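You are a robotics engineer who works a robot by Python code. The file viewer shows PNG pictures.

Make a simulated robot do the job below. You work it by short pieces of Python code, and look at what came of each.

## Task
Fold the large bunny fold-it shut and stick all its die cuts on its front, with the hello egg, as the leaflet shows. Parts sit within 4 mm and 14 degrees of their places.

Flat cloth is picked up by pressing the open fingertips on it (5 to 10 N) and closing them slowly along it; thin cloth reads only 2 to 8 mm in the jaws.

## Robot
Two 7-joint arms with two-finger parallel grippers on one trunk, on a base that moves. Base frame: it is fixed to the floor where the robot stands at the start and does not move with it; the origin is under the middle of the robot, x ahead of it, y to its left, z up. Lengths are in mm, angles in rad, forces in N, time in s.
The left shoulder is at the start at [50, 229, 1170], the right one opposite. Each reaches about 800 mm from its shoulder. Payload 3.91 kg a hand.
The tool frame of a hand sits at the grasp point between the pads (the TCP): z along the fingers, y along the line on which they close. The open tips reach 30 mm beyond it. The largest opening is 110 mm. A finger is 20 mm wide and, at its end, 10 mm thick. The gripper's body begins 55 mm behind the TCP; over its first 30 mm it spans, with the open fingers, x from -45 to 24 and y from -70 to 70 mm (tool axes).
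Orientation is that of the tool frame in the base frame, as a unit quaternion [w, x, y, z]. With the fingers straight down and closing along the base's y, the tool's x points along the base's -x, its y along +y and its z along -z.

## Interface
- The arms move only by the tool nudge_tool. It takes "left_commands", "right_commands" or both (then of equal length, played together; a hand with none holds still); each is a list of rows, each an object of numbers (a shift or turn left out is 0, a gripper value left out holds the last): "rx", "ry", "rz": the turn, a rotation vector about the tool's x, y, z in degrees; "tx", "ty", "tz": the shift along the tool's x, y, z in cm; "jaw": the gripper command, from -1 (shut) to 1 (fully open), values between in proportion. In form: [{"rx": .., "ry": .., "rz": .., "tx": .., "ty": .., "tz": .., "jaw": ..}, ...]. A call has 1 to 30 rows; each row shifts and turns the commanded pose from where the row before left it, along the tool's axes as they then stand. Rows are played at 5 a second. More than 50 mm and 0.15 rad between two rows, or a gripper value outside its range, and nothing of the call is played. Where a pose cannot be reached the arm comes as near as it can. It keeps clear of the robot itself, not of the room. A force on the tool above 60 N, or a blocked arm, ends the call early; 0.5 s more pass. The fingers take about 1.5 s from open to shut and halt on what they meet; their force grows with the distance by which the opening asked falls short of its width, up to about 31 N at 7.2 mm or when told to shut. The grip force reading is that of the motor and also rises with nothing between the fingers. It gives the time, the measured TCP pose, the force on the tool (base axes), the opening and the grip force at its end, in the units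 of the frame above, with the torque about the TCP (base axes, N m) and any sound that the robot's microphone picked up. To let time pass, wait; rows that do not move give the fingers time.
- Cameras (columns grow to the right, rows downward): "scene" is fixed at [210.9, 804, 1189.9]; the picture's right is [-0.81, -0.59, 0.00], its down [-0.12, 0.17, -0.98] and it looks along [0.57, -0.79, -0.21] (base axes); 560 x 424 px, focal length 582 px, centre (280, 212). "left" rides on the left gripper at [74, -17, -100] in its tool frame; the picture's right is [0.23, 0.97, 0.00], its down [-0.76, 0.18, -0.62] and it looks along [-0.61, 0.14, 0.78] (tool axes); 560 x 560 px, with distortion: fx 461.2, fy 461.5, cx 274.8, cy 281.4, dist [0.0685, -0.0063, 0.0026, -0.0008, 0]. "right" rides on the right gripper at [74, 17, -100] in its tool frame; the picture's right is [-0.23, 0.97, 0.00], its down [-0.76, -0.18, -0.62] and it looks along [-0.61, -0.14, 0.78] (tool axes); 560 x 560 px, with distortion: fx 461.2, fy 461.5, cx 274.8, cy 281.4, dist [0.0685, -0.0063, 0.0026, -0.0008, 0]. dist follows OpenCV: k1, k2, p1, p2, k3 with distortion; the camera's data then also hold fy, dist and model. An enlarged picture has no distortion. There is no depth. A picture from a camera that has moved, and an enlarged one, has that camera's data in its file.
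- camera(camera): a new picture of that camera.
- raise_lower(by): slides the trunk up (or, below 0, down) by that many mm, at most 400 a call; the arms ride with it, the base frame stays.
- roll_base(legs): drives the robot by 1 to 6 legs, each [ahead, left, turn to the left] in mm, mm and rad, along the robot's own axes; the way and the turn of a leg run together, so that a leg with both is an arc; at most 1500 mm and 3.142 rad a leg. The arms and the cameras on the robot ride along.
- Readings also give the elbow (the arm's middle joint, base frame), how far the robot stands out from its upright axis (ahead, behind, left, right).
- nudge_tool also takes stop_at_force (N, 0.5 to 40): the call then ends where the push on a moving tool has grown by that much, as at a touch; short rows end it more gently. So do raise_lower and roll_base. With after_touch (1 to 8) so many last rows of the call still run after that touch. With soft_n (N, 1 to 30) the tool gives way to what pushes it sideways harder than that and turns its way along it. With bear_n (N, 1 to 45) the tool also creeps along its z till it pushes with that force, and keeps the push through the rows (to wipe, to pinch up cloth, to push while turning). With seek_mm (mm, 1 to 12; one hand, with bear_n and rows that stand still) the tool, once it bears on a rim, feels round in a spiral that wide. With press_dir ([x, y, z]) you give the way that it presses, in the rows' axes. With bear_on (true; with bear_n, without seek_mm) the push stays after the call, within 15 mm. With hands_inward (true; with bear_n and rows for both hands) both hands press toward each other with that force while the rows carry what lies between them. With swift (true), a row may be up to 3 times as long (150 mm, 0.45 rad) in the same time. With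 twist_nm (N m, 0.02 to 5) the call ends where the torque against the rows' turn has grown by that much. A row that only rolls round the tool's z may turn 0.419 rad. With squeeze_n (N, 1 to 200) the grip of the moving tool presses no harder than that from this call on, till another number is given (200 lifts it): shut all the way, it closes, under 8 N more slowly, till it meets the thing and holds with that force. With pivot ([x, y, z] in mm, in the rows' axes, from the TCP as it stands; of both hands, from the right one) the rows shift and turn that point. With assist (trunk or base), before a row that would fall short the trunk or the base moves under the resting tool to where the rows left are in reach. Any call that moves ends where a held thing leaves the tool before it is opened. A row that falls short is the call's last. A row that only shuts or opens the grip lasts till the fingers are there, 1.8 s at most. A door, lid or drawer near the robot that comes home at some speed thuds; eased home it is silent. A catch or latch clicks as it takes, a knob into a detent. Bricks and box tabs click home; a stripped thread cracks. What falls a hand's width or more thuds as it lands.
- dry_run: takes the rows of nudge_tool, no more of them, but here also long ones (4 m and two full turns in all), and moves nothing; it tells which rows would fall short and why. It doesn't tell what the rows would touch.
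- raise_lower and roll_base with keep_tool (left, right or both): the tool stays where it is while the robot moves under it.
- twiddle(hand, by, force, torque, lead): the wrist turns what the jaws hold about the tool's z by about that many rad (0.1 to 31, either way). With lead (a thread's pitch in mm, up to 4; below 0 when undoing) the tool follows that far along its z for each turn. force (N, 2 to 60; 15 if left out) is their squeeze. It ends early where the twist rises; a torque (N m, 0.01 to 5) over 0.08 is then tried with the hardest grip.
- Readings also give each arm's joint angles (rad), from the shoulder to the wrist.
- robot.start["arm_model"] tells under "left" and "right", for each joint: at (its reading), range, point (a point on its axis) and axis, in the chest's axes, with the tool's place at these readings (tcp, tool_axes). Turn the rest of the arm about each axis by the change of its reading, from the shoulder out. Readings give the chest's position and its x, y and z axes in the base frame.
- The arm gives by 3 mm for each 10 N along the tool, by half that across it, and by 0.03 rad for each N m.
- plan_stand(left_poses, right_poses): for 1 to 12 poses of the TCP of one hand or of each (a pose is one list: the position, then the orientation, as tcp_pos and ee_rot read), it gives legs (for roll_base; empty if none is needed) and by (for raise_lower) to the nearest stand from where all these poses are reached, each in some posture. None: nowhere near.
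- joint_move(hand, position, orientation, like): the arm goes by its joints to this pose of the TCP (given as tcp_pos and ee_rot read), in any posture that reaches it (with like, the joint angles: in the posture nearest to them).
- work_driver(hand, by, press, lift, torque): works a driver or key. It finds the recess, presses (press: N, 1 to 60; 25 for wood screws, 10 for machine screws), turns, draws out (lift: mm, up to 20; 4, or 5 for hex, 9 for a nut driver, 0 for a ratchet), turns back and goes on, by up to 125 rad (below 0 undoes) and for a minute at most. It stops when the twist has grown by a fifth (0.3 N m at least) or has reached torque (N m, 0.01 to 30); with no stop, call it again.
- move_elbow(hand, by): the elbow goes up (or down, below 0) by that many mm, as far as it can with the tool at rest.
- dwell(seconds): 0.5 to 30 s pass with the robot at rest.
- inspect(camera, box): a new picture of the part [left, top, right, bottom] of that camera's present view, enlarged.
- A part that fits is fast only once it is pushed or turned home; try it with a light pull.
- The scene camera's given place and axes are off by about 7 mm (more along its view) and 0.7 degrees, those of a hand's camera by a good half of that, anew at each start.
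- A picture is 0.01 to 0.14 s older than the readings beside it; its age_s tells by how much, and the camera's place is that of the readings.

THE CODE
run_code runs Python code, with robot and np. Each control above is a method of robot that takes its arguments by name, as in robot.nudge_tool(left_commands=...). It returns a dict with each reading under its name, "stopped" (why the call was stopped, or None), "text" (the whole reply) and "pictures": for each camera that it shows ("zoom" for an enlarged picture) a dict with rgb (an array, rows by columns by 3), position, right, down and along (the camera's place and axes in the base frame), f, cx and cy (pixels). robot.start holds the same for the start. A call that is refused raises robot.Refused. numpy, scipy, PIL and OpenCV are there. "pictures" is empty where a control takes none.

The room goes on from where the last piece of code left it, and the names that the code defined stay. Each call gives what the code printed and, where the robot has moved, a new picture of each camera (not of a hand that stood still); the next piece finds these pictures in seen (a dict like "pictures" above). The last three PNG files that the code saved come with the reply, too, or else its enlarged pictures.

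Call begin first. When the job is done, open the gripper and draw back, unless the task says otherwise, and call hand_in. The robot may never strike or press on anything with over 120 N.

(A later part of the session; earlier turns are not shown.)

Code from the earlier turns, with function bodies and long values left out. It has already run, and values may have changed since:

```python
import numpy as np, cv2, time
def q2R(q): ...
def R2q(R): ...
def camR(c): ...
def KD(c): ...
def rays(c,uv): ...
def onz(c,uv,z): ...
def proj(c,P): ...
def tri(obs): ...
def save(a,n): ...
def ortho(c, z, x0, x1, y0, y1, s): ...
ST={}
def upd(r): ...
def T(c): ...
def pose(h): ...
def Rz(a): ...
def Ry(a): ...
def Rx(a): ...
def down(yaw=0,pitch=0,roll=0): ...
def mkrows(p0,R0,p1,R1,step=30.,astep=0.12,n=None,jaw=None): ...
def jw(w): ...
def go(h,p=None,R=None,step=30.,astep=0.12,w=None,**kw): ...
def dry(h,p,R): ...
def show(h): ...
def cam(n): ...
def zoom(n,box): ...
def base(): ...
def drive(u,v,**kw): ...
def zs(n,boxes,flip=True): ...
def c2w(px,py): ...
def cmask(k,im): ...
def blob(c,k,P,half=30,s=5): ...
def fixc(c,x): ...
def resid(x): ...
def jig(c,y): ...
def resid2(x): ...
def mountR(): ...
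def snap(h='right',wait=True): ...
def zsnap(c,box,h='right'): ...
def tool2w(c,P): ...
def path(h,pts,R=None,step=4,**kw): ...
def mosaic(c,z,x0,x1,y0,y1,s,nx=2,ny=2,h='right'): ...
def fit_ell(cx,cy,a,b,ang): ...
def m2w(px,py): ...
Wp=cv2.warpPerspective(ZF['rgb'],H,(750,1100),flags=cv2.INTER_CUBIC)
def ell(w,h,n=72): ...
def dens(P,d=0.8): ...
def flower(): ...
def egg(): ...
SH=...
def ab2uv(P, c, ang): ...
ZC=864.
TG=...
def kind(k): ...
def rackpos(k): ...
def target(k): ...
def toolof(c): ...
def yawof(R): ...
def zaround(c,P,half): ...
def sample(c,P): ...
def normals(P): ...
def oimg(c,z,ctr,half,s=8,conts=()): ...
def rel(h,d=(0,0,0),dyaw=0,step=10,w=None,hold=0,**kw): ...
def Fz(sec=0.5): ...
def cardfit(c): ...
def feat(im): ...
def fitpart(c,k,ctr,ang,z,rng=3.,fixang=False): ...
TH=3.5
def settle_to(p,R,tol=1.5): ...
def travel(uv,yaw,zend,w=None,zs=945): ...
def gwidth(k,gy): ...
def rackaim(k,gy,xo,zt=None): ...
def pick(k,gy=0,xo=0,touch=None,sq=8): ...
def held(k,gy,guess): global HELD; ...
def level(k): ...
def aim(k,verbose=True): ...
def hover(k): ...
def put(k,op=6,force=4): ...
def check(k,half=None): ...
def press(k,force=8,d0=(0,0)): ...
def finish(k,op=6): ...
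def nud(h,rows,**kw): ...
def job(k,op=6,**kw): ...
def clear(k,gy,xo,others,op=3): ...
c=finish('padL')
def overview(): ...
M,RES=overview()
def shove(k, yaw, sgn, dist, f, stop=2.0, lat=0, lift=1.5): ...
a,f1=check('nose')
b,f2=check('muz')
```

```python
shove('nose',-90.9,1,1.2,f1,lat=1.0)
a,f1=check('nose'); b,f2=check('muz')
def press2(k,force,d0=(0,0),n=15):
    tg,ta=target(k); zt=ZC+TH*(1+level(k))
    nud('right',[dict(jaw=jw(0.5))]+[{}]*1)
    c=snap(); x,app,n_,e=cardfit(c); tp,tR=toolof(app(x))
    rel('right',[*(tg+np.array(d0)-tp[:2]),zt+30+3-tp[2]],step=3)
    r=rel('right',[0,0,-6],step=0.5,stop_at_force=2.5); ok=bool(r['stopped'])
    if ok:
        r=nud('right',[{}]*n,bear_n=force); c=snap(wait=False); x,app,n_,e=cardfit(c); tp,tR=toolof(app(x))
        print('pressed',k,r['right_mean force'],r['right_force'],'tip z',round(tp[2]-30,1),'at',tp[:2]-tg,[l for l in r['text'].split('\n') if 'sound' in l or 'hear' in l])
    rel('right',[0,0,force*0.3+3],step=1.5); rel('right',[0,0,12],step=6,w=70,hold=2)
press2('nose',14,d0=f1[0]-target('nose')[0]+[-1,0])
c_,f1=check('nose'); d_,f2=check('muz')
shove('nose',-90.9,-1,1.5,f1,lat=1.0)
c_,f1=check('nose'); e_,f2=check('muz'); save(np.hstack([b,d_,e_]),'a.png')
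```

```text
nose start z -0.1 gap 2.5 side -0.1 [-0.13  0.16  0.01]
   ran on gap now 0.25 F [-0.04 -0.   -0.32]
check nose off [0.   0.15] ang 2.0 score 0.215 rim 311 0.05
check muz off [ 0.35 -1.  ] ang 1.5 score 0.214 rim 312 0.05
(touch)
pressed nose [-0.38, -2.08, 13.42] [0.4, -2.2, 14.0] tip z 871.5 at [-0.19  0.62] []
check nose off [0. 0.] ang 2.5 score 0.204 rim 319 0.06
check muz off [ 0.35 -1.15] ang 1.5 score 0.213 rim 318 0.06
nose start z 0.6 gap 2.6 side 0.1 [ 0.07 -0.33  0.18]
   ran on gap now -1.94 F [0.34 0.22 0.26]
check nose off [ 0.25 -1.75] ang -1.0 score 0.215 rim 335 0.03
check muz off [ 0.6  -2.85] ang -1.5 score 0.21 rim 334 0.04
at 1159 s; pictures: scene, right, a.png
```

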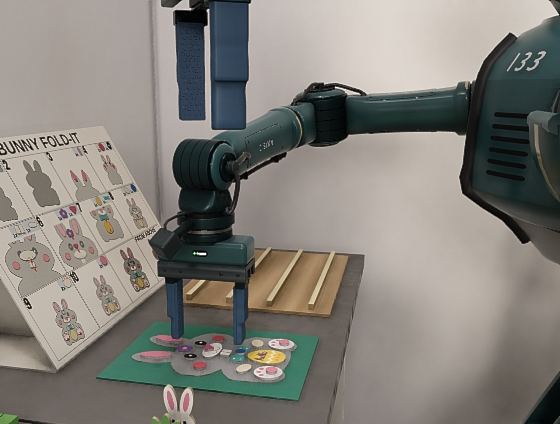

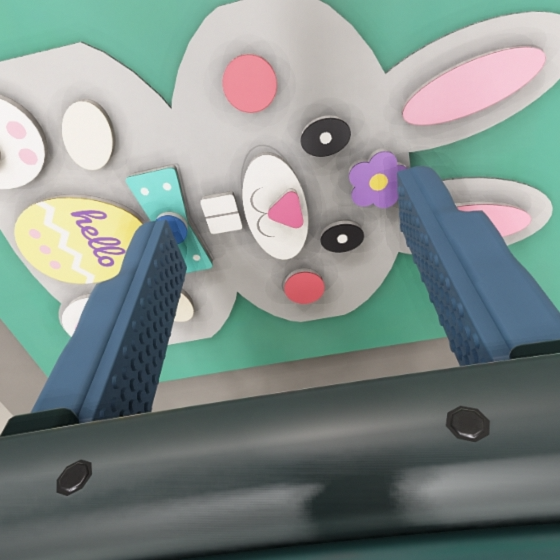

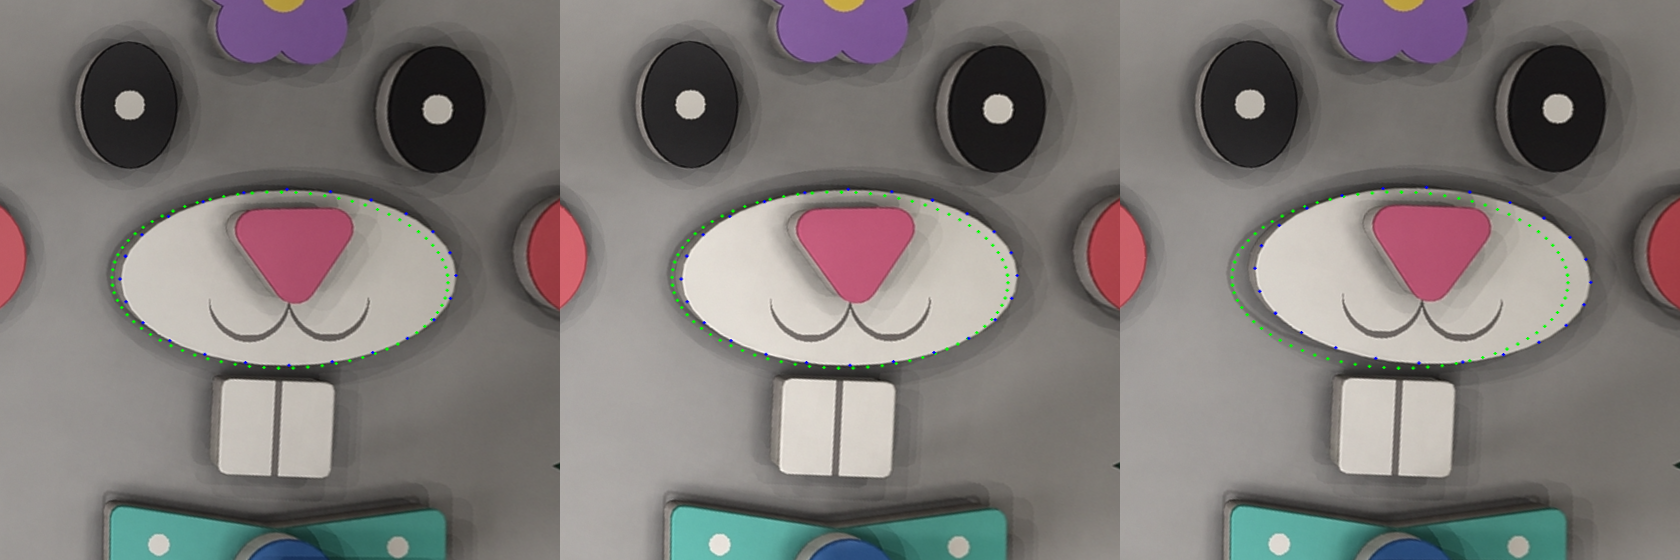

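```python
def shove(k,yaw,sgn,dist,f,stop=2.0,lat=0,lift=1.4):
    R=down(yaw); dr=sgn*R[:2,0]; S=ab2uv(SH[kind(k)],f[0],f[1]); cen=f[0]+lat*R[:2,1]
    near=np.abs((S-cen)@R[:2,1])<5; ext=(-(S[near]-cen)@dr).max(); zc=894.4+(TH-0.2)*level(k)+lift
    st=cen-dr*(ext+10+2.5)
    travel(st,yaw,911,w=0.5,zs=925)
    def where():
        c=snap(); x,app,n,e=cardfit(c); tp,_=toolof(app(x)); return tp
    tp=where(); rel('right',[*(st-tp[:2]),zc+4-tp[2]],step=2); tp=where()
    r=rel('right',[*(st-tp[:2]),zc-tp[2]],step=0.7,stop_at_force=2.5); tp=where()
    if tp[2]-zc>0.7 and not r['stopped']: r=rel('right',[0,0,zc-tp[2]],step=0.5,stop_at_force=2.5); tp=where()
    gap=(cen-tp[:2])@dr-ext-10; z0=tp[2]-zc
    if r['stopped']: print(k,'landed on something',z0,gap); rel('right',[0,0,12],step=3); return None
    for i in range(6):
        r=rel('right',[*(dr*max(0.5,gap+dist-(0.5 if i==0 else 0))),0],step=0.25,stop_at_force=stop); F=Fz(); tp=where(); gap=(cen-tp[:2])@dr-ext-10
        if r['stopped'] or gap<-dist+0.3 or -F[:2]@dr>1.2: break
    res=bool(r['stopped'] or -F[:2]@dr>1.2)
    print(k,'RESISTS' if res else 'SLID','gap now',round(gap,2),'z',round(z0,1),round(tp[2]-zc,1),'F',F)
    rel('right',[*(-dr*1.5),0.5],step=1); rel('right',[0,0,14],step=4); rel('right',[*(dr*(ext+10)),0],step=6,w=70,hold=3)
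    return res
shove('nose',-90.9,1,2.4,f1,lat=1.0)
a,f1=check('nose'); b,f2=check('muz')
shove('egg',-0.9,-1,1.0,RES['egg']); c_,RES['egg']=check('egg')
shove('chkR',-45.9,1,1.2,RES['chkR']); d_,RES['chkR']=check('chkR')
save(np.hstack([b,c_,d_]),'a.png')
```

```text
nose SLID gap now -2.44 z -0.1 -0.1 F [ 0.2  -0.04 -0.18]
check nose off [0.   0.85] ang 1.5 score 0.208 rim 321 0.05
check muz off [ 0.25 -0.25] ang 1.0 score 0.208 rim 320 0.05
(touch)
egg RESISTS gap now 0.42 z -0.2 -1.0 F [-0.62 -0.34 -0.36]
check egg off [-0.15  0.6 ] ang 1.5 score 0.124 rim 168 0.06
(touch)
chkR RESISTS gap now -0.11 z -0.2 -0.5 F [ 0.37 -0.01 -0.14]
check chkR off [1.75 0.85] ang 0.0 score 0.226 rim 185 0.05
at 1222 s; pictures: scene, right, a.png
```

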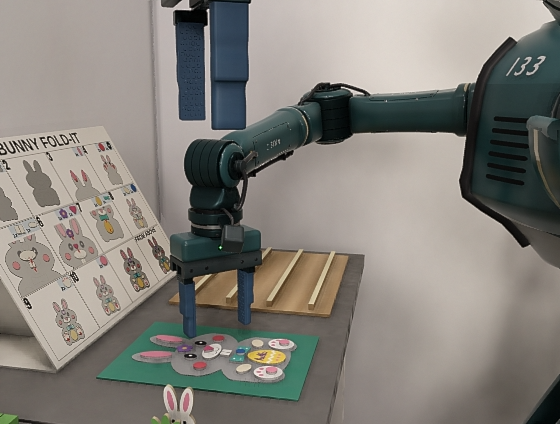

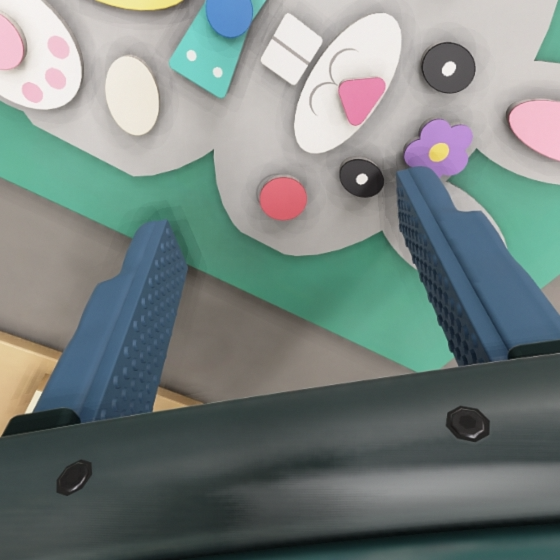

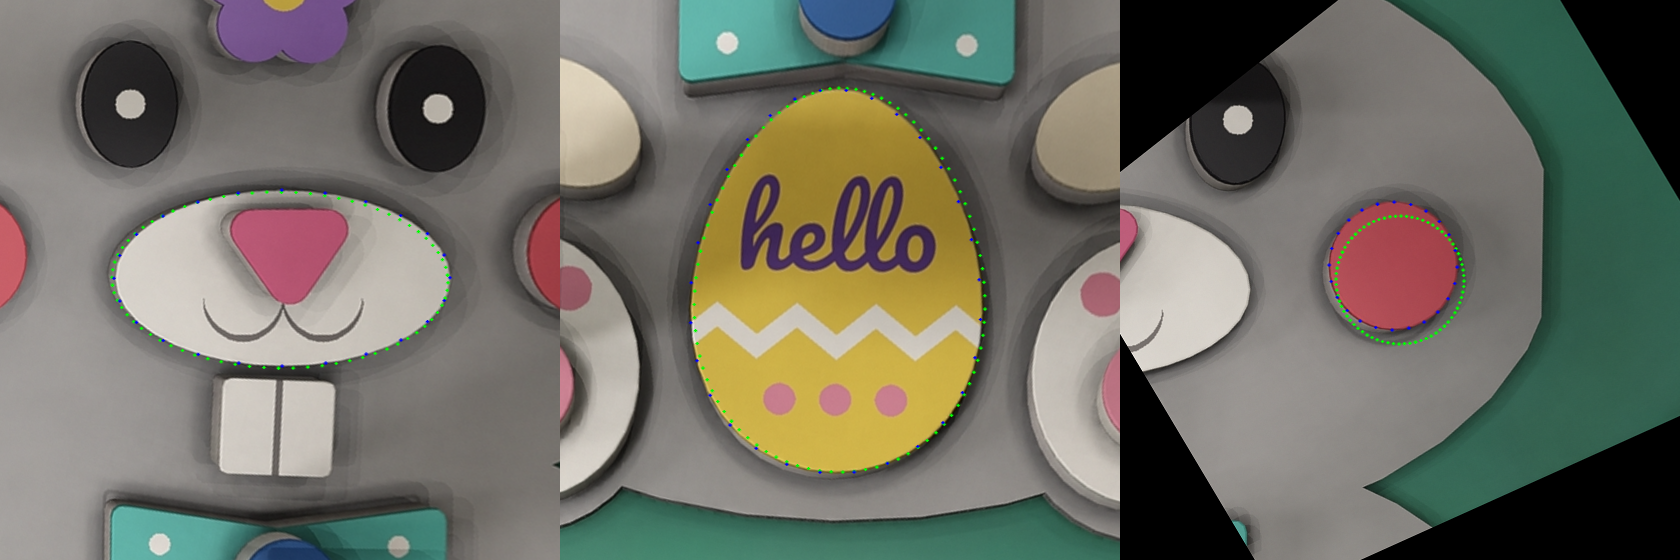

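```python
def press3(k,force,yaw,w,d0=(0,0),n=15,zt=None):
    tg,ta=target(k); zt=zt or ZC+TH*(1+level(k))
    travel(tg+np.array(d0),yaw,914,w=w,zs=925)
    for dz in (7,2.5):
        c=snap(); x,app,n_,e=cardfit(c); tp,tR=toolof(app(x))
        r=rel('right',[*(tg+np.array(d0)-tp[:2]),zt+30+dz-tp[2]],step=1.5,stop_at_force=3)
    r=rel('right',[0,0,-6],step=0.5,stop_at_force=2.5); ok=bool(r['stopped'])
    if ok:
        r=nud('right',[{}]*n,bear_n=force); c=snap(wait=False); x,app,n_,e=cardfit(c); tp,tR=toolof(app(x))
        print('pressed',k,r['right_mean force'],r['right_force'],r['right_wrist_torque'],'tip z',round(tp[2]-30,1),'at',tp[:2]-tg,[l for l in r['text'].split('\n') if 'sound' in l or 'hear' in l])
        im=zaround(c,[*tg,zt],28)['rgb']
    rel('right',[0,0,force*0.3+3],step=1.5); rel('right',[0,0,12],step=6); rel('right',[0,0,0],w=70,hold=3)
    return im
im=press3('muz',14,-0.9,20,d0=(0,0.4))
a,f1=check('nose'); b,f2=check('muz')
shove('nose',-90.9,-1,1.0,f1,lat=1.0)
a,f1=check('nose'); c_,f2=check('muz'); save(np.hstack([im,b,c_]),'a.png')
```

```text
(touch)
pressed muz [-0.87, -1.74, 13.46] [-1.1, -2.0, 14.0] [-0.11, 0.05, -0.03] tip z 868.0 at [0.4  0.62] []
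check nose off [-0.15  0.85] ang 1.5 score 0.2 rim 323 0.07
check muz off [ 0.25 -0.25] ang 1.0 score 0.219 rim 324 0.07
nose SLID gap now -1.04 z 0.4 -0.2 F [ 0.04 -0.12 -0.34]
check nose off [ 0.15 -0.4 ] ang -0.5 score 0.204 rim 325 0.05
check muz off [ 0.5 -1.4] ang -0.5 score 0.211 rim 326 0.05
at 1263 s; pictures: scene, right, a.png
```

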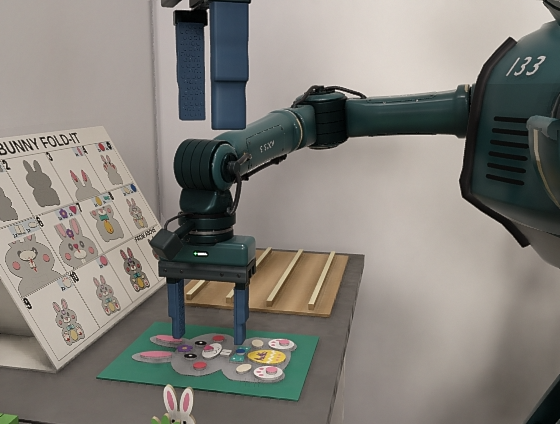

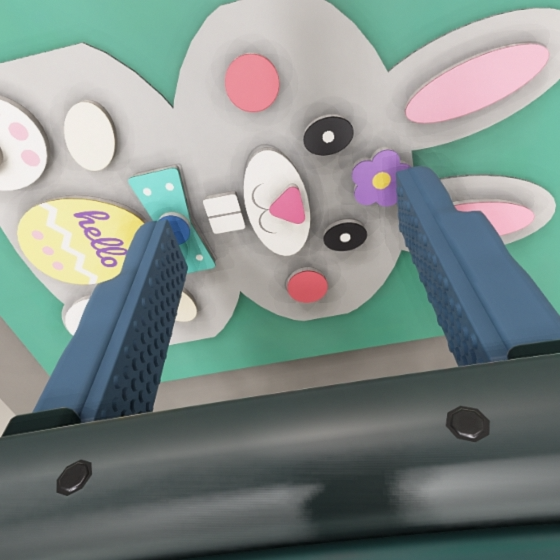

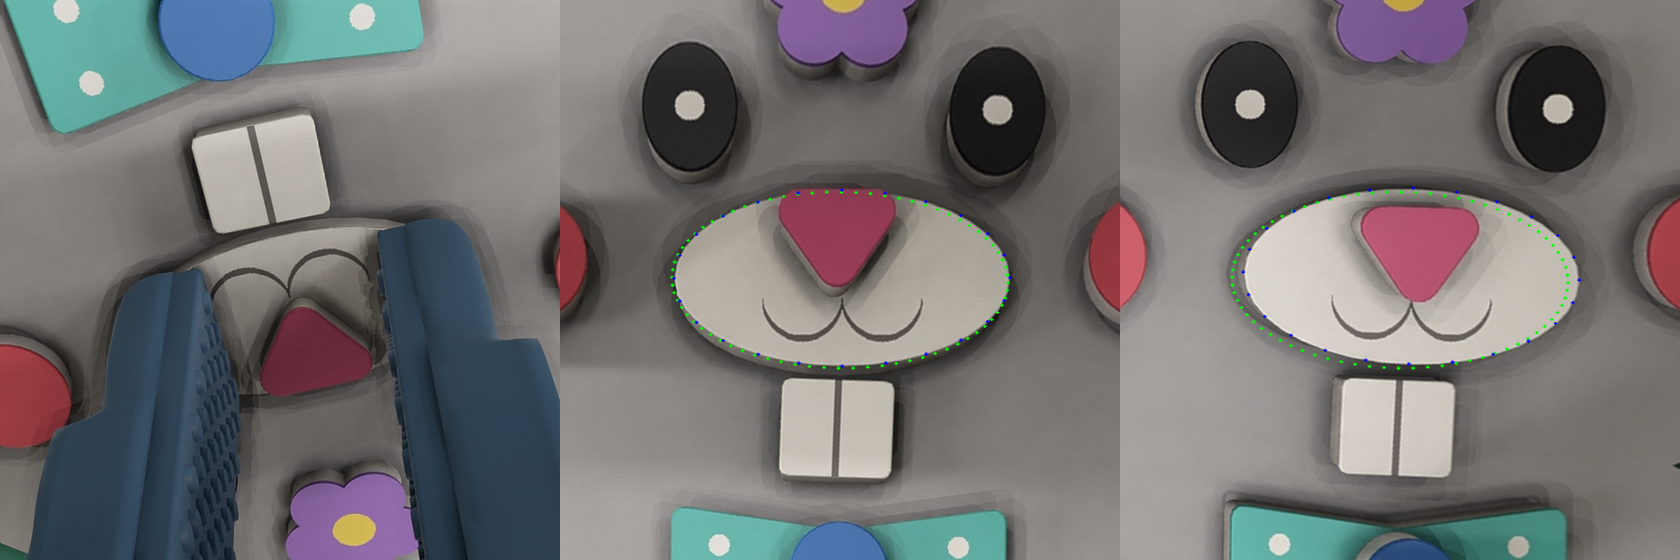

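```python
NOSE=f1
shove('knot',-0.9,-1,1.0,RES['knot']); a,RES['knot']=check('knot'); a,RES['bow']=check('bow')
shove('padL',-0.9,1,1.0,RES['padL']); b,RES['padL']=check('padL'); b,RES['footL']=check('footL')
shove('padR',-0.9,1,1.0,RES['padR']); c_,RES['padR']=check('padR'); c_,RES['footR']=check('footR')
save(np.hstack([a,b,c_]),'a.png')
```

```text
knot SLID gap now -0.77 z -0.2 -0.0 F [ 0.33 -0.04  0.01]
check knot off [-0.15  0.1 ] ang 0.0 score 0.218 rim 238 0.06
check bow off [-0.15 -0.4 ] ang 0.0 score 0.149 rim 238 0.08
padL SLID gap now -0.73 z -0.2 0.3 F [-0.07 -0.04  0.16]
check padL off [0.15 0.6 ] ang 0.0 score 0.234 rim 189 0.06
check footL off [0.  0.1] ang 0.0 score 0.203 rim 189 0.05
padR SLID gap now -0.81 z 0.3 -0.6 F [-0.06  0.07  0.19]
check padR off [0.5  0.35] ang 0.0 score 0.233 rim 159 0.05
check footR off [0.25 0.85] ang -1.5 score 0.201 rim 159 0.05
at 1320 s; pictures: scene, right, a.png
```

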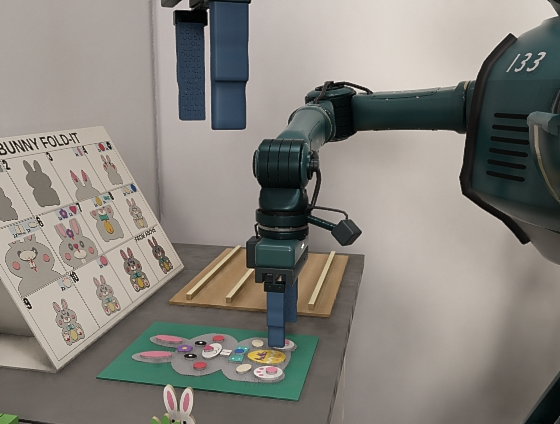

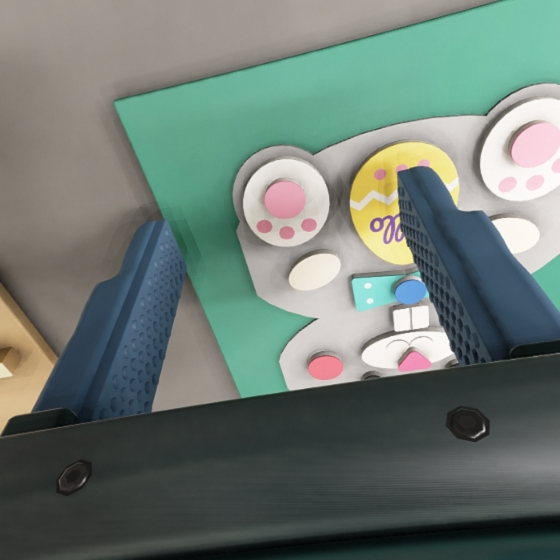

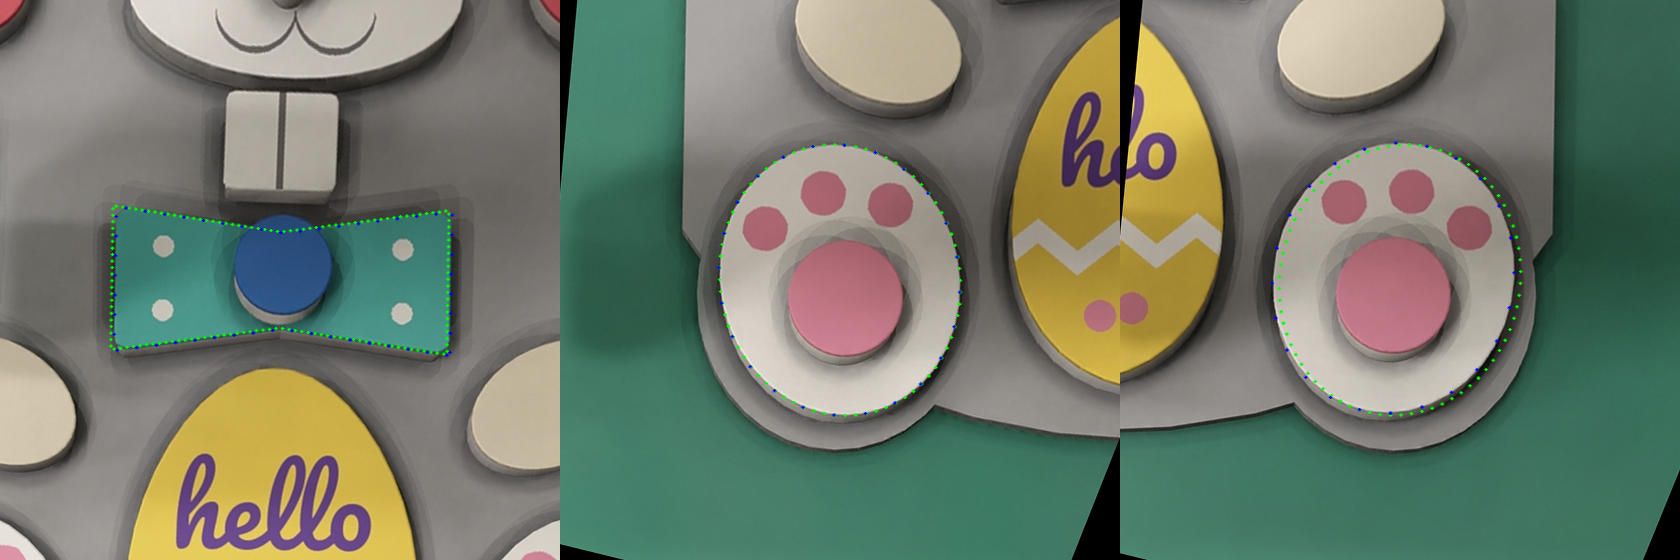

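```python
shove('footR',-0.9,-1,1.2,RES['footR'],lift=1.8); a,RES['footR']=check('footR')
shove('footL',-0.9,-1,1.2,RES['footL'],lift=1.8); b,RES['footL']=check('footL')
shove('egg',-0.9,-1,1.2,RES['egg'],lift=2.2); c_,RES['egg']=check('egg')
save(np.hstack([a,b,c_]),'a.png')
```

```text
(touch)
footR landed on something -0.9856939911203426 1.7602619573729292
check footR off [3.6  0.75] ang 3.0 score 0.006 rim 56 0.03
(touch)
footL RESISTS gap now -0.07 z 0.0 0.7 F [-0.02  0.08 -0.33]
check footL off [1.  0.1] ang -2.5 score 0.201 rim 190 0.06
(touch)
egg RESISTS gap now 0.09 z -0.1 0.4 F [-0.15  0.15  0.03]
check egg off [2.15 0.15] ang -2.0 score 0.126 rim 174 0.07
at 1371 s; pictures: scene, right, a.png
```

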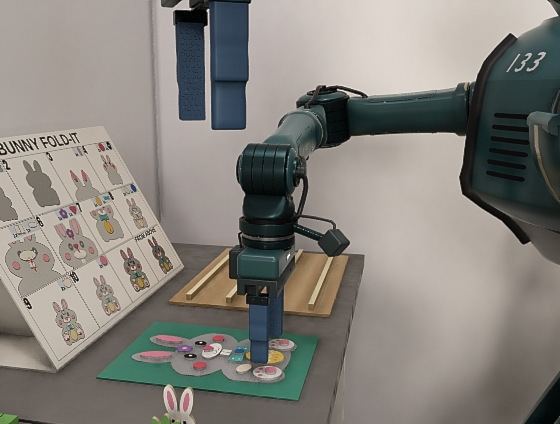

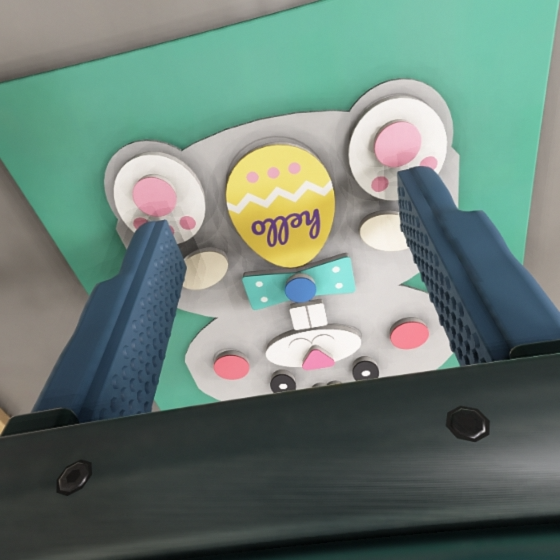

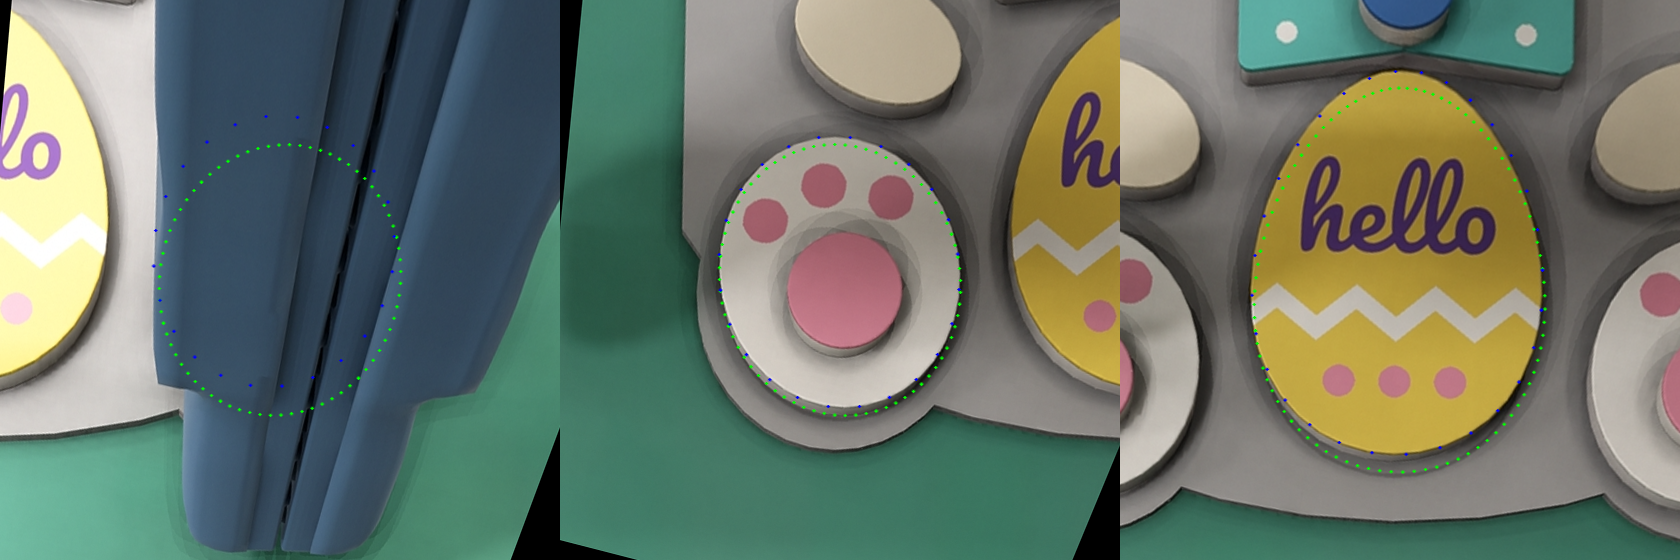

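```python
def where():
    c=snap(); x,app,n,e=cardfit(c); tp,tR=toolof(app(x)); return tp
def side(k,half=47):
    sc=cam('scene'); uv=proj(sc,[*target(k)[0],868])[0]; return zoom('scene',[uv[0]-half,uv[1]-half*.757,uv[0]+half,uv[1]+half*.757])['rgb']
def grab(k,f,gy,xo=0,lift=1.1,sq=6,extra=7):
    wd,mid=gwidth(k,gy); yaw=f[1]+gy; R=down(yaw); Pt=f[0]+Rz(f[1])[:2,:2]@mid-xo*R[:2,0]; zc=894.4+(TH-0.2)*level(k)+lift
    travel(Pt,yaw,912,w=wd+extra,zs=925)
    tp=where(); rel('right',[*(Pt-tp[:2]),zc+5-tp[2]],step=2)
    tp=where(); r=rel('right',[*(Pt-tp[:2]),zc+1.5-tp[2]],step=1,stop_at_force=3)
    for i in range(3):
        tp=where(); d=np.r_[Pt,zc]-tp
        if np.abs(d).max()<0.45 or r['stopped']: break
        r=rel('right',d,step=0.6,stop_at_force=3)
    tp=where(); print('at',tp-np.r_[Pt,zc],r['stopped'])
    nud('right',[dict(jaw=-1)]+[{}]*4,squeeze_n=sq); print('width',ST['right_width'],Fz())
grab('nose',NOSE,-90)
s0=side('nose'); h0=cam('right')['rgb']
for i in range(4):
    r=rel('right',[0,0,1.2],step=0.4,stop_at_force=3); print(Fz(),pose('right')[0])
    if r['stopped']: break
s1=side('nose'); h1=cam('right')['rgb']
save(np.hstack([s0,s1]),'a.png'); save(np.hstack([h0,h1]),'b.png')
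```

```text
at [0.08 0.11 0.23] None
width 10.9 [-0.07 -0.06 -0.3 ]
[ 0.08 -0.1  -0.03] [742.58 -14.61 900.2 ]
[0.02 0.2  0.2 ] [742.21 -17.3  901.2 ]
[ 0.07  0.21 -0.03] [742.28 -15.24 902.3 ]
[ 0.1  -0.33  0.14] [741.55 -16.12 903.6 ]
at 1393 s; pictures: scene, right, a.png, b.png
```

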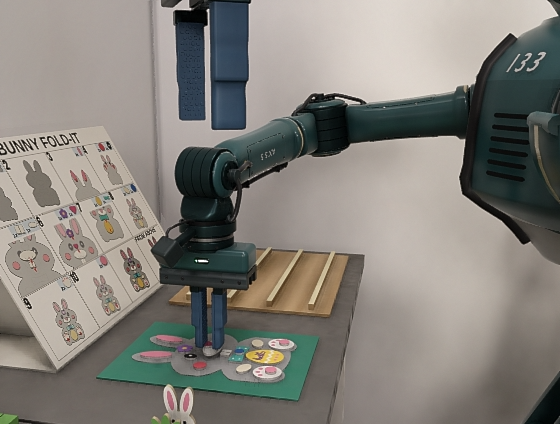

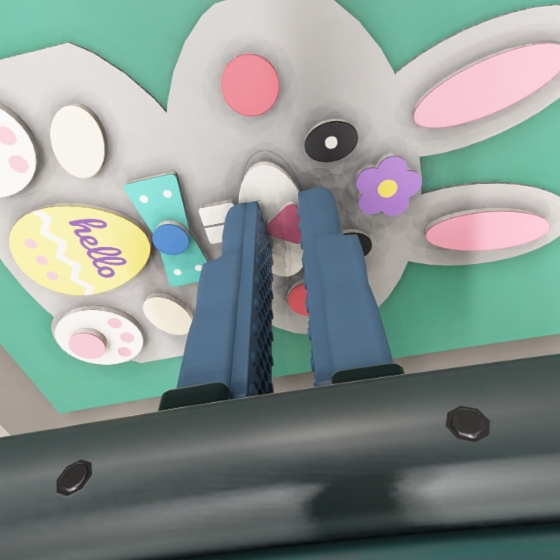

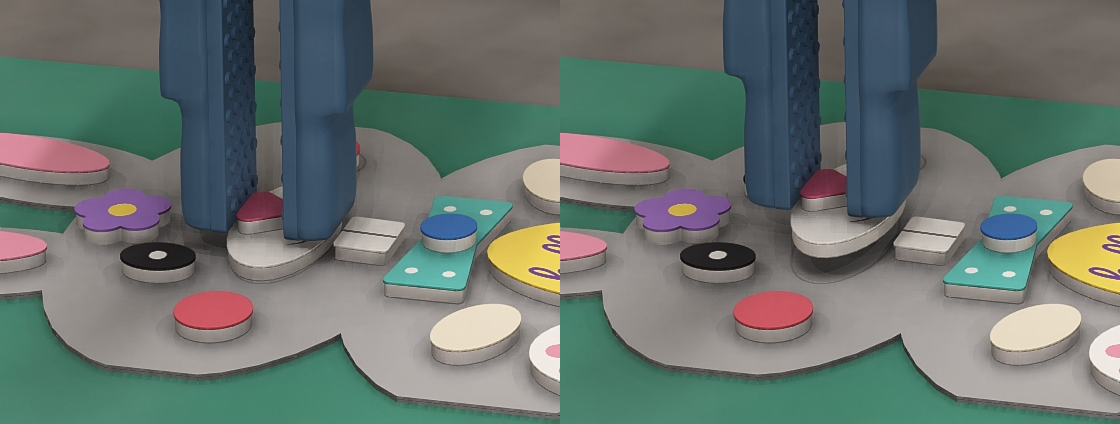

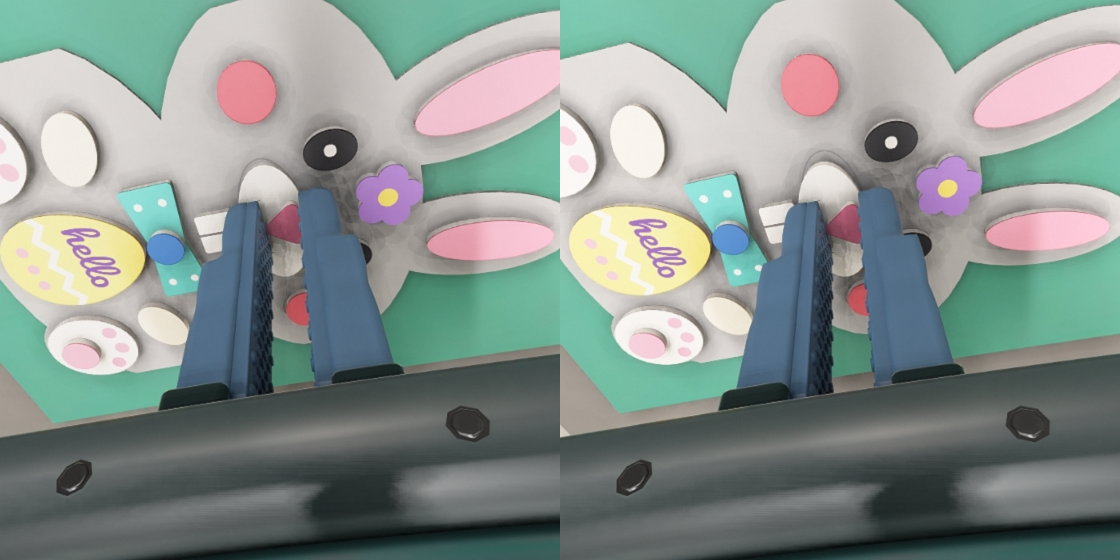

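```python
def allsnd(r): return [l for l in r['text'].split('\n') if not l.startswith(('left','right','clock','trunk','robot x','stands','chest'))]
rel('right',[0,0,20],step=3); upd(robot.dwell(seconds=2))
c=snap(); tp,tR=toolof(c); zt=tp[2]-31.6; ctr=tp[:2]+[-3.3,-1]
z=zaround(c,[*ctr,zt],28); f=fitpart(z,'muz',ctr,yawof(tR)+90,zt,rng=3); print(f,f[0]-tp[:2])
im=oimg(z,zt,ctr,35,8,[(ab2uv(SH['muz'],f[0],f[1]),(0,255,0))])
HELD=dict(k='muz',off=tR.T@np.r_[f[0]-tp[:2],zt-tp[2]],ang=f[1]-yawof(tR),w=ST['right_width']); print(HELD)
save(np.hstack([im,np.pad(side('nose',60),((0,136),(0,0),(0,0)))]),'a.png')
```

```text
(array([740.79, -16.15]), -0.1, 0.03) [-2.45 -0.4 ]
{'k': 'muz', 'off': array([-0.7 , -2.42, 31.6 ]), 'ang': np.float64(91.03623009583957), 'w': 10.9}
at 1397 s; pictures: scene, right, a.png
```

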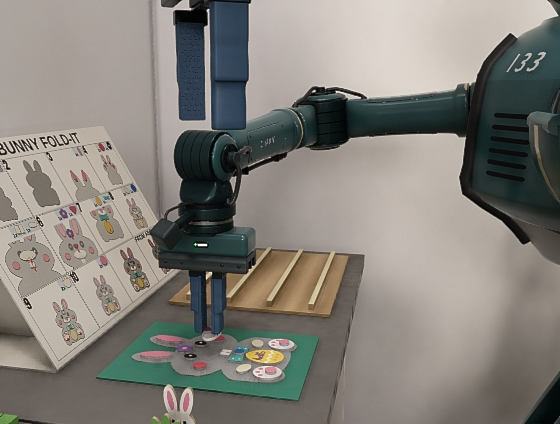

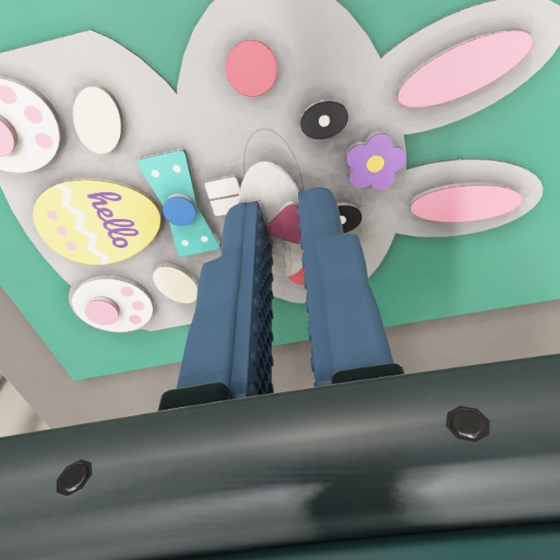

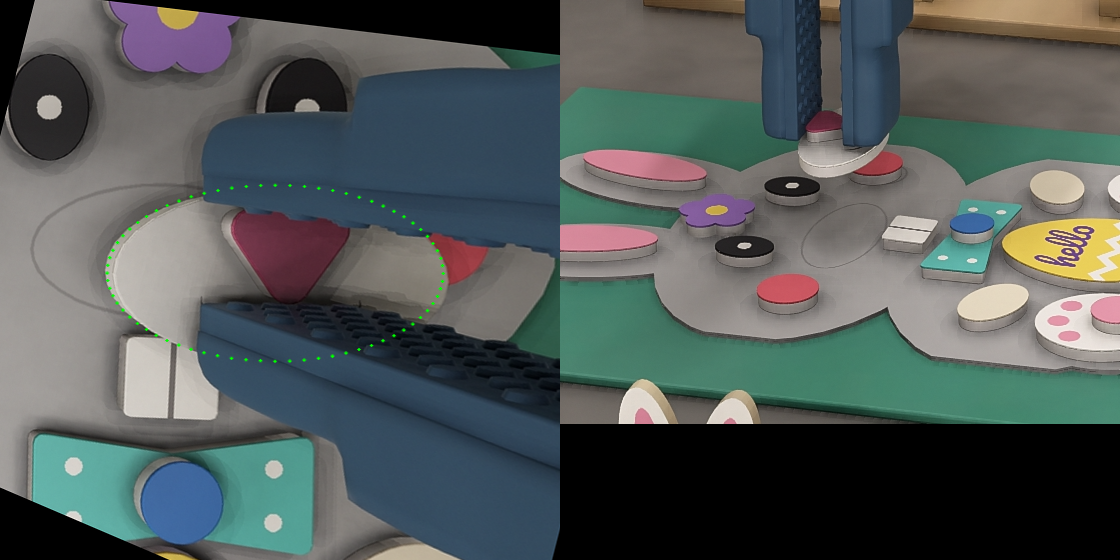

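```python
HELD['off']=np.array([-1.05,-2.8,31.6]); HELD['ang']=90.5; TG['muz']=(0.3,0.3,0)
def lower(k,zc):
    d,da,tp,*_=aim(k); rel('right',[*d,zc+7-tp[2]],step=2,dyaw=da if abs(da)>0.7 else 0)
    d,da,tp,*_=aim(k); r=rel('right',[*d,zc+4.5-tp[2]],step=1,stop_at_force=3)
    d,da,tp,*_=aim(k); r=rel('right',[*d,zc+1.8-tp[2]],step=0.7,stop_at_force=3)
    for i in range(3):
        d,da,tp,*_=aim(k)
        if np.linalg.norm(d)<0.5 or tp[2]<zc+0.8: break
        rel('right',[*d,0],step=1)
    r=rel('right',[0,0,-5],step=0.3,stop_at_force=2.5); aim(k); print(allsnd(r))
lower('muz',899.3)
r=nud('right',[{}]*10,bear_n=5); print(r['right_mean force'],allsnd(r)); F=Fz(); aim('muz')
s0=side('nose',60)
rel('right',[0,0,1.5],step=0.4); print(Fz(),where())
for i in range(3):
    r=rel('right',[0,0,0.8],step=0.2,stop_at_force=2); print(Fz(),pose('right')[0],allsnd(r))
    if r['stopped']: break
s1=side('nose',60); save(np.hstack([s0,s1]),'a.png')
```

```text
aim muz err [0.   0.97] -0.3 z 924.37 fit [1.44 1.17 0.36 0.04] 334 0.06
aim muz err [0.29 0.17] -0.3 z 906.94 fit [ 1.18  1.28 -1.8   0.01] 310 0.07
aim muz err [-0.5  -0.13] -0.3 z 903.39 fit [0.31 1.73 0.15 0.05] 312 0.08
aim muz err [-0.53 -0.11] -0.3 z 901.28 fit [-0.11  1.74 -0.3   0.02] 307 0.07
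aim muz err [ 0.08 -0.13] -0.3 z 901.31 fit [ 0.93  2.02  0.42 -0.  ] 308 0.07
(touch)
aim muz err [-0.02  0.6 ] -0.2 z 899.3 fit [-0.04  1.84  0.23 -0.06] 298 0.07
["stopped in row 11 (right hand): the force on the tool changed by as much as was asked; the commanded pose now lies on the row's line, as far along as the tool got"]
[2.6, -1.01, 4.56] []
aim muz err [-0.06  0.51] -0.2 z 898.36 fit [ 1.97  1.41  0.74 -0.04] 297 0.05
[-0.05 -0.78 -0.01] [743.74 -13.23 898.52]
[-0.1  -0.19 -0.16] [741.77 -14.68 898.  ] []
[-0.46 -0.05  0.02] [741.32 -14.47 898.4 ] []
[-0.22  0.08  0.  ] [741.32 -14.47 898.3 ] []
at 1418 s; pictures: scene, right, a.png
```

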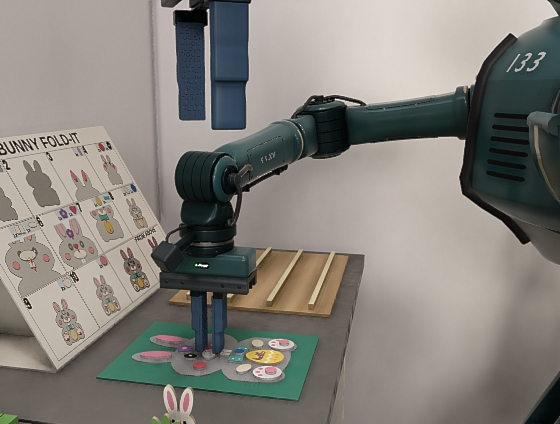

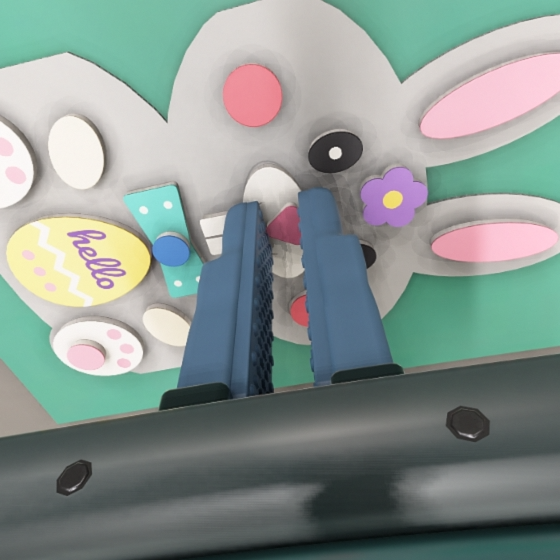

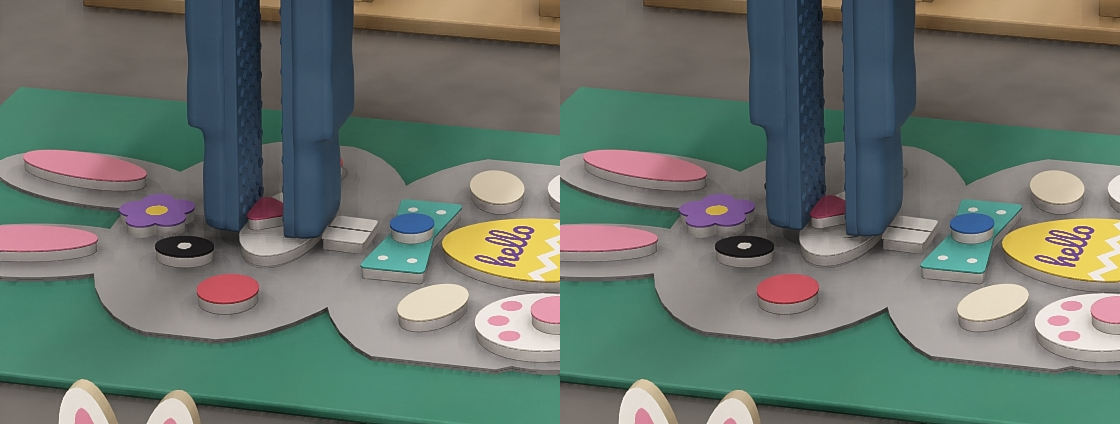

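```python
r=rel('right',[0,0,3],step=0.3,stop_at_force=2); print(Fz(),pose('right')[0],allsnd(r),where())
s1=side('nose',60); save(np.hstack([s0,s1]),'a.png')
```

```text
[ 0.06  0.16 -0.04] [742.27 -15.02 902.2 ] [] [744.28 -13.12 902.94]
at 1421 s; pictures: scene, right, a.png
```

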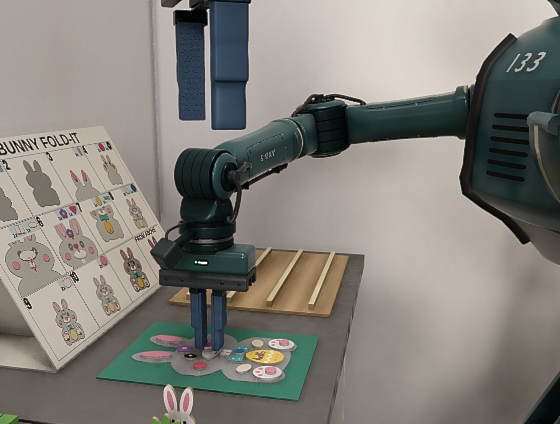

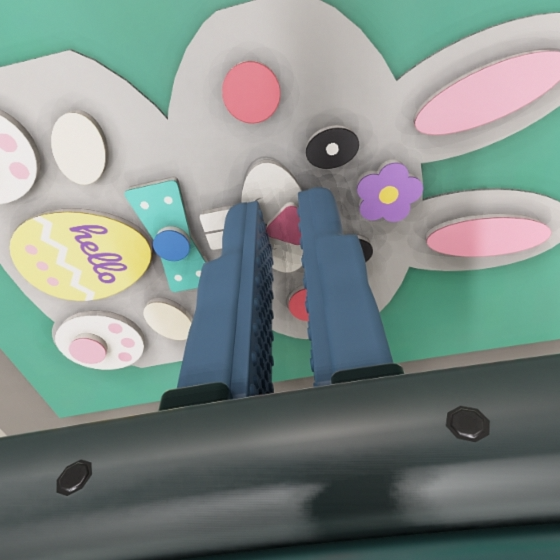

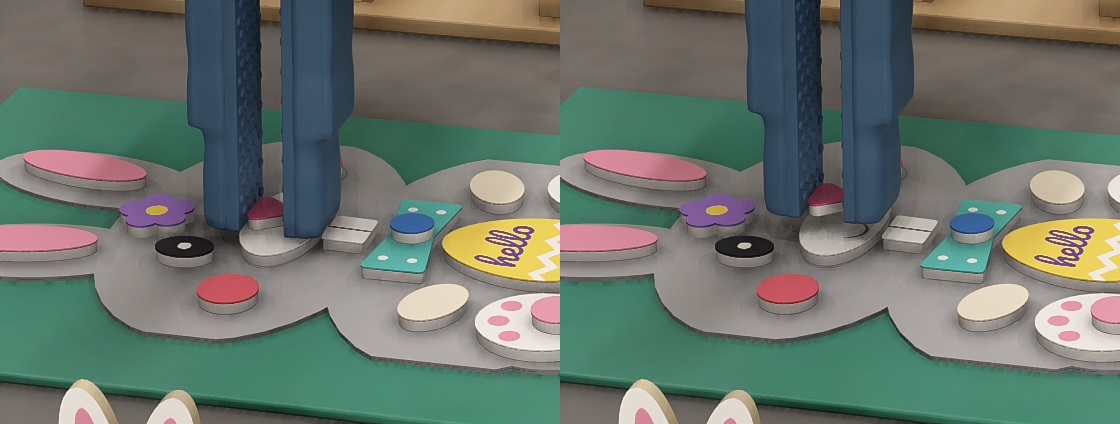

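```python
rel('right',[0,0,18],step=3); upd(robot.dwell(seconds=1))
c=snap(); tp,tR=toolof(c); zt=tp[2]-26.9; z=zaround(c,[*tp[:2],zt],16); f=fitpart(z,'nose',tp[:2],yawof(tR)+90,zt,rng=2.5,fixang=True); print(f,tR.T@np.r_[f[0]-tp[:2],zt-tp[2]])
im=oimg(z,zt,tp[:2],35,8,[(ab2uv(SH['nose'],f[0],f[1]),(0,255,0))])
HELD=dict(k='nose',off=tR.T@np.r_[f[0]-tp[:2],zt-tp[2]],ang=90.,w=ST['right_width'])
TG['muz']=(0,0,0); a,f2=check('muz')
save(np.hstack([im,a]),'a.png'); save(side('nose',47),'b.png')
```

```text
(array([742.54, -14.78]), -1.1, 0.1) [-0.19 -0.74 26.9 ]
check muz off [ 0.05 -1.3 ] ang -1.0 score 0.105 rim 342 0.06
at 1425 s; pictures: scene, right, a.png, b.png
```

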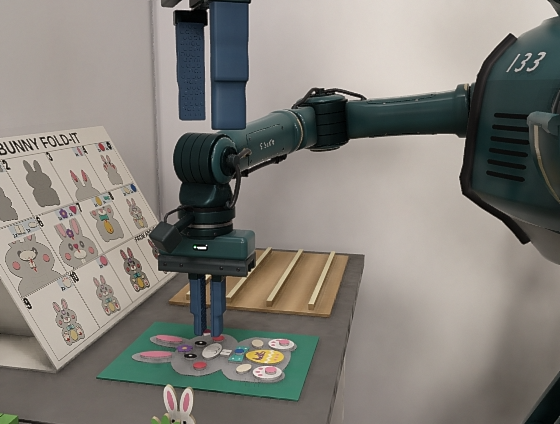

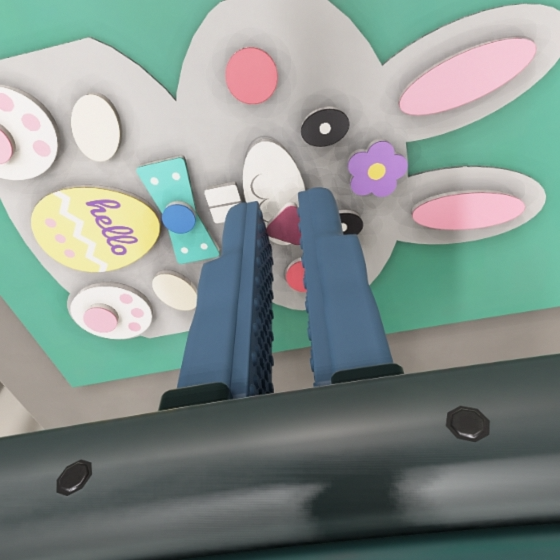

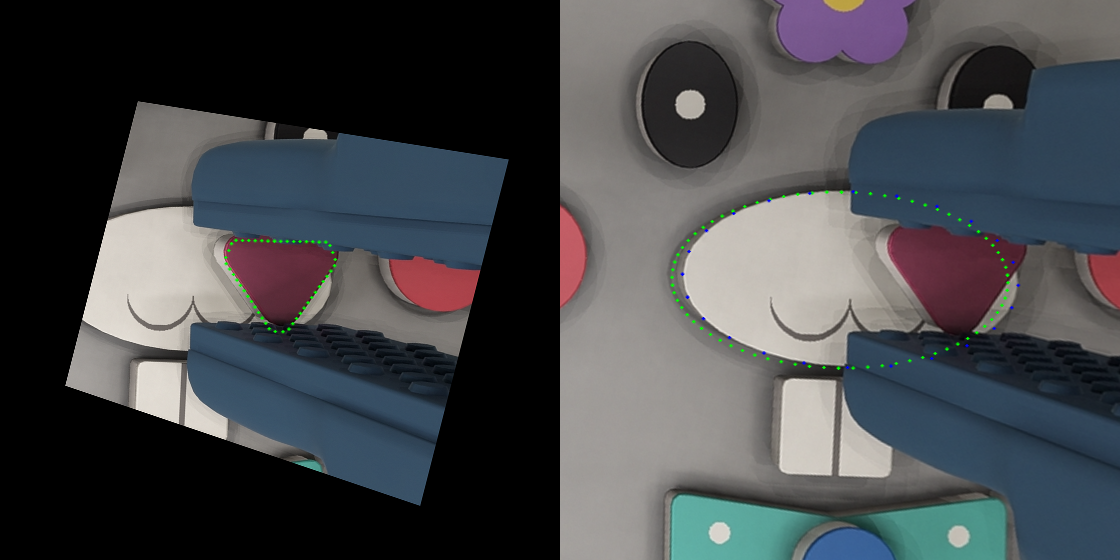

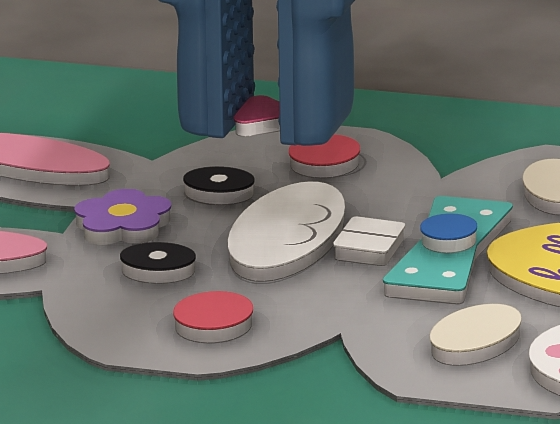

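```python
def setz(k,zr,tolz=0.35,tolxy=0.55):
    # bring the held part over its place with the tool at height zr, never coming lower
    d,da,tp,*_=aim(k,False); rel('right',[*d,zr+7-tp[2]],step=2,dyaw=da if abs(da)>0.7 else 0)
    d,da,tp,*_=aim(k,False); rel('right',[*d,zr+3-tp[2]],step=1)
    for i in range(12):
        d,da,tp,*_=aim(k,False); e=zr-tp[2]
        if abs(e)<tolz and np.linalg.norm(d)<tolxy: break
        if e>0.2 and np.linalg.norm(d)<1.0: break
        dz=e if e>0 else (0 if e>-tolz else (e+1.2 if e<-2 else max(e*0.6,-0.6)))
        dxy=d*0.8 if np.linalg.norm(d)>tolxy*.7 else d*0
        r=rel('right',[*dxy,dz],step=0.4,stop_at_force=2)
        if r['stopped']: break
    d,da,tp,*_=aim(k); print('tries',i,'F',Fz()); return d,tp
def letgo(op=6):
    nud('right',[dict(jaw=jw(HELD['w']+op))]+[{}]*3); print('opened',ST['right_width'])
    rel('right',[0,0,6],step=1); rel('right',[0,0,8],step=4)
HELD['off']=np.array([-0.19,-0.25,26.9]); TG['nose']=(0.7,3.3,0)
setz('nose',899.1); s0=side('nose'); letgo(); TG['nose']=(0,3.3,0)
a,NOSE=check('nose'); b,f2=check('muz')
press2('nose',6,d0=NOSE[0]-target('nose')[0]+[0.5,0],n=10); c_,NOSE=check('nose'); d_,f2=check('muz')
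save(np.hstack([a,c_,d_]),'a.png'); save(s0,'b.png')
```

```text
aim nose err [-0.09  0.57] 0.3 z 898.51 fit [ 0.27  1.74 -0.72 -0.01] 289 0.06
tries 4 F [ 0.28  0.03 -0.15]
opened 16.7
check nose off [ 0.15 -1.4 ] ang 1.0 score 0.19 rim 318 0.06
check muz off [ 0.25 -1.25] ang -0.5 score 0.156 rim 318 0.06
(touch)
pressed nose [0.19, -0.61, 5.92] [-0.3, -0.5, 6.2] tip z 871.7 at [ 1.33 -1.8 ] []
check nose off [ 0.4 -2.4] ang 1.0 score 0.208 rim 317 0.07
check muz off [ 0.25 -1.25] ang -0.5 score 0.196 rim 316 0.07
at 1451 s; pictures: scene, right, a.png, b.png
```

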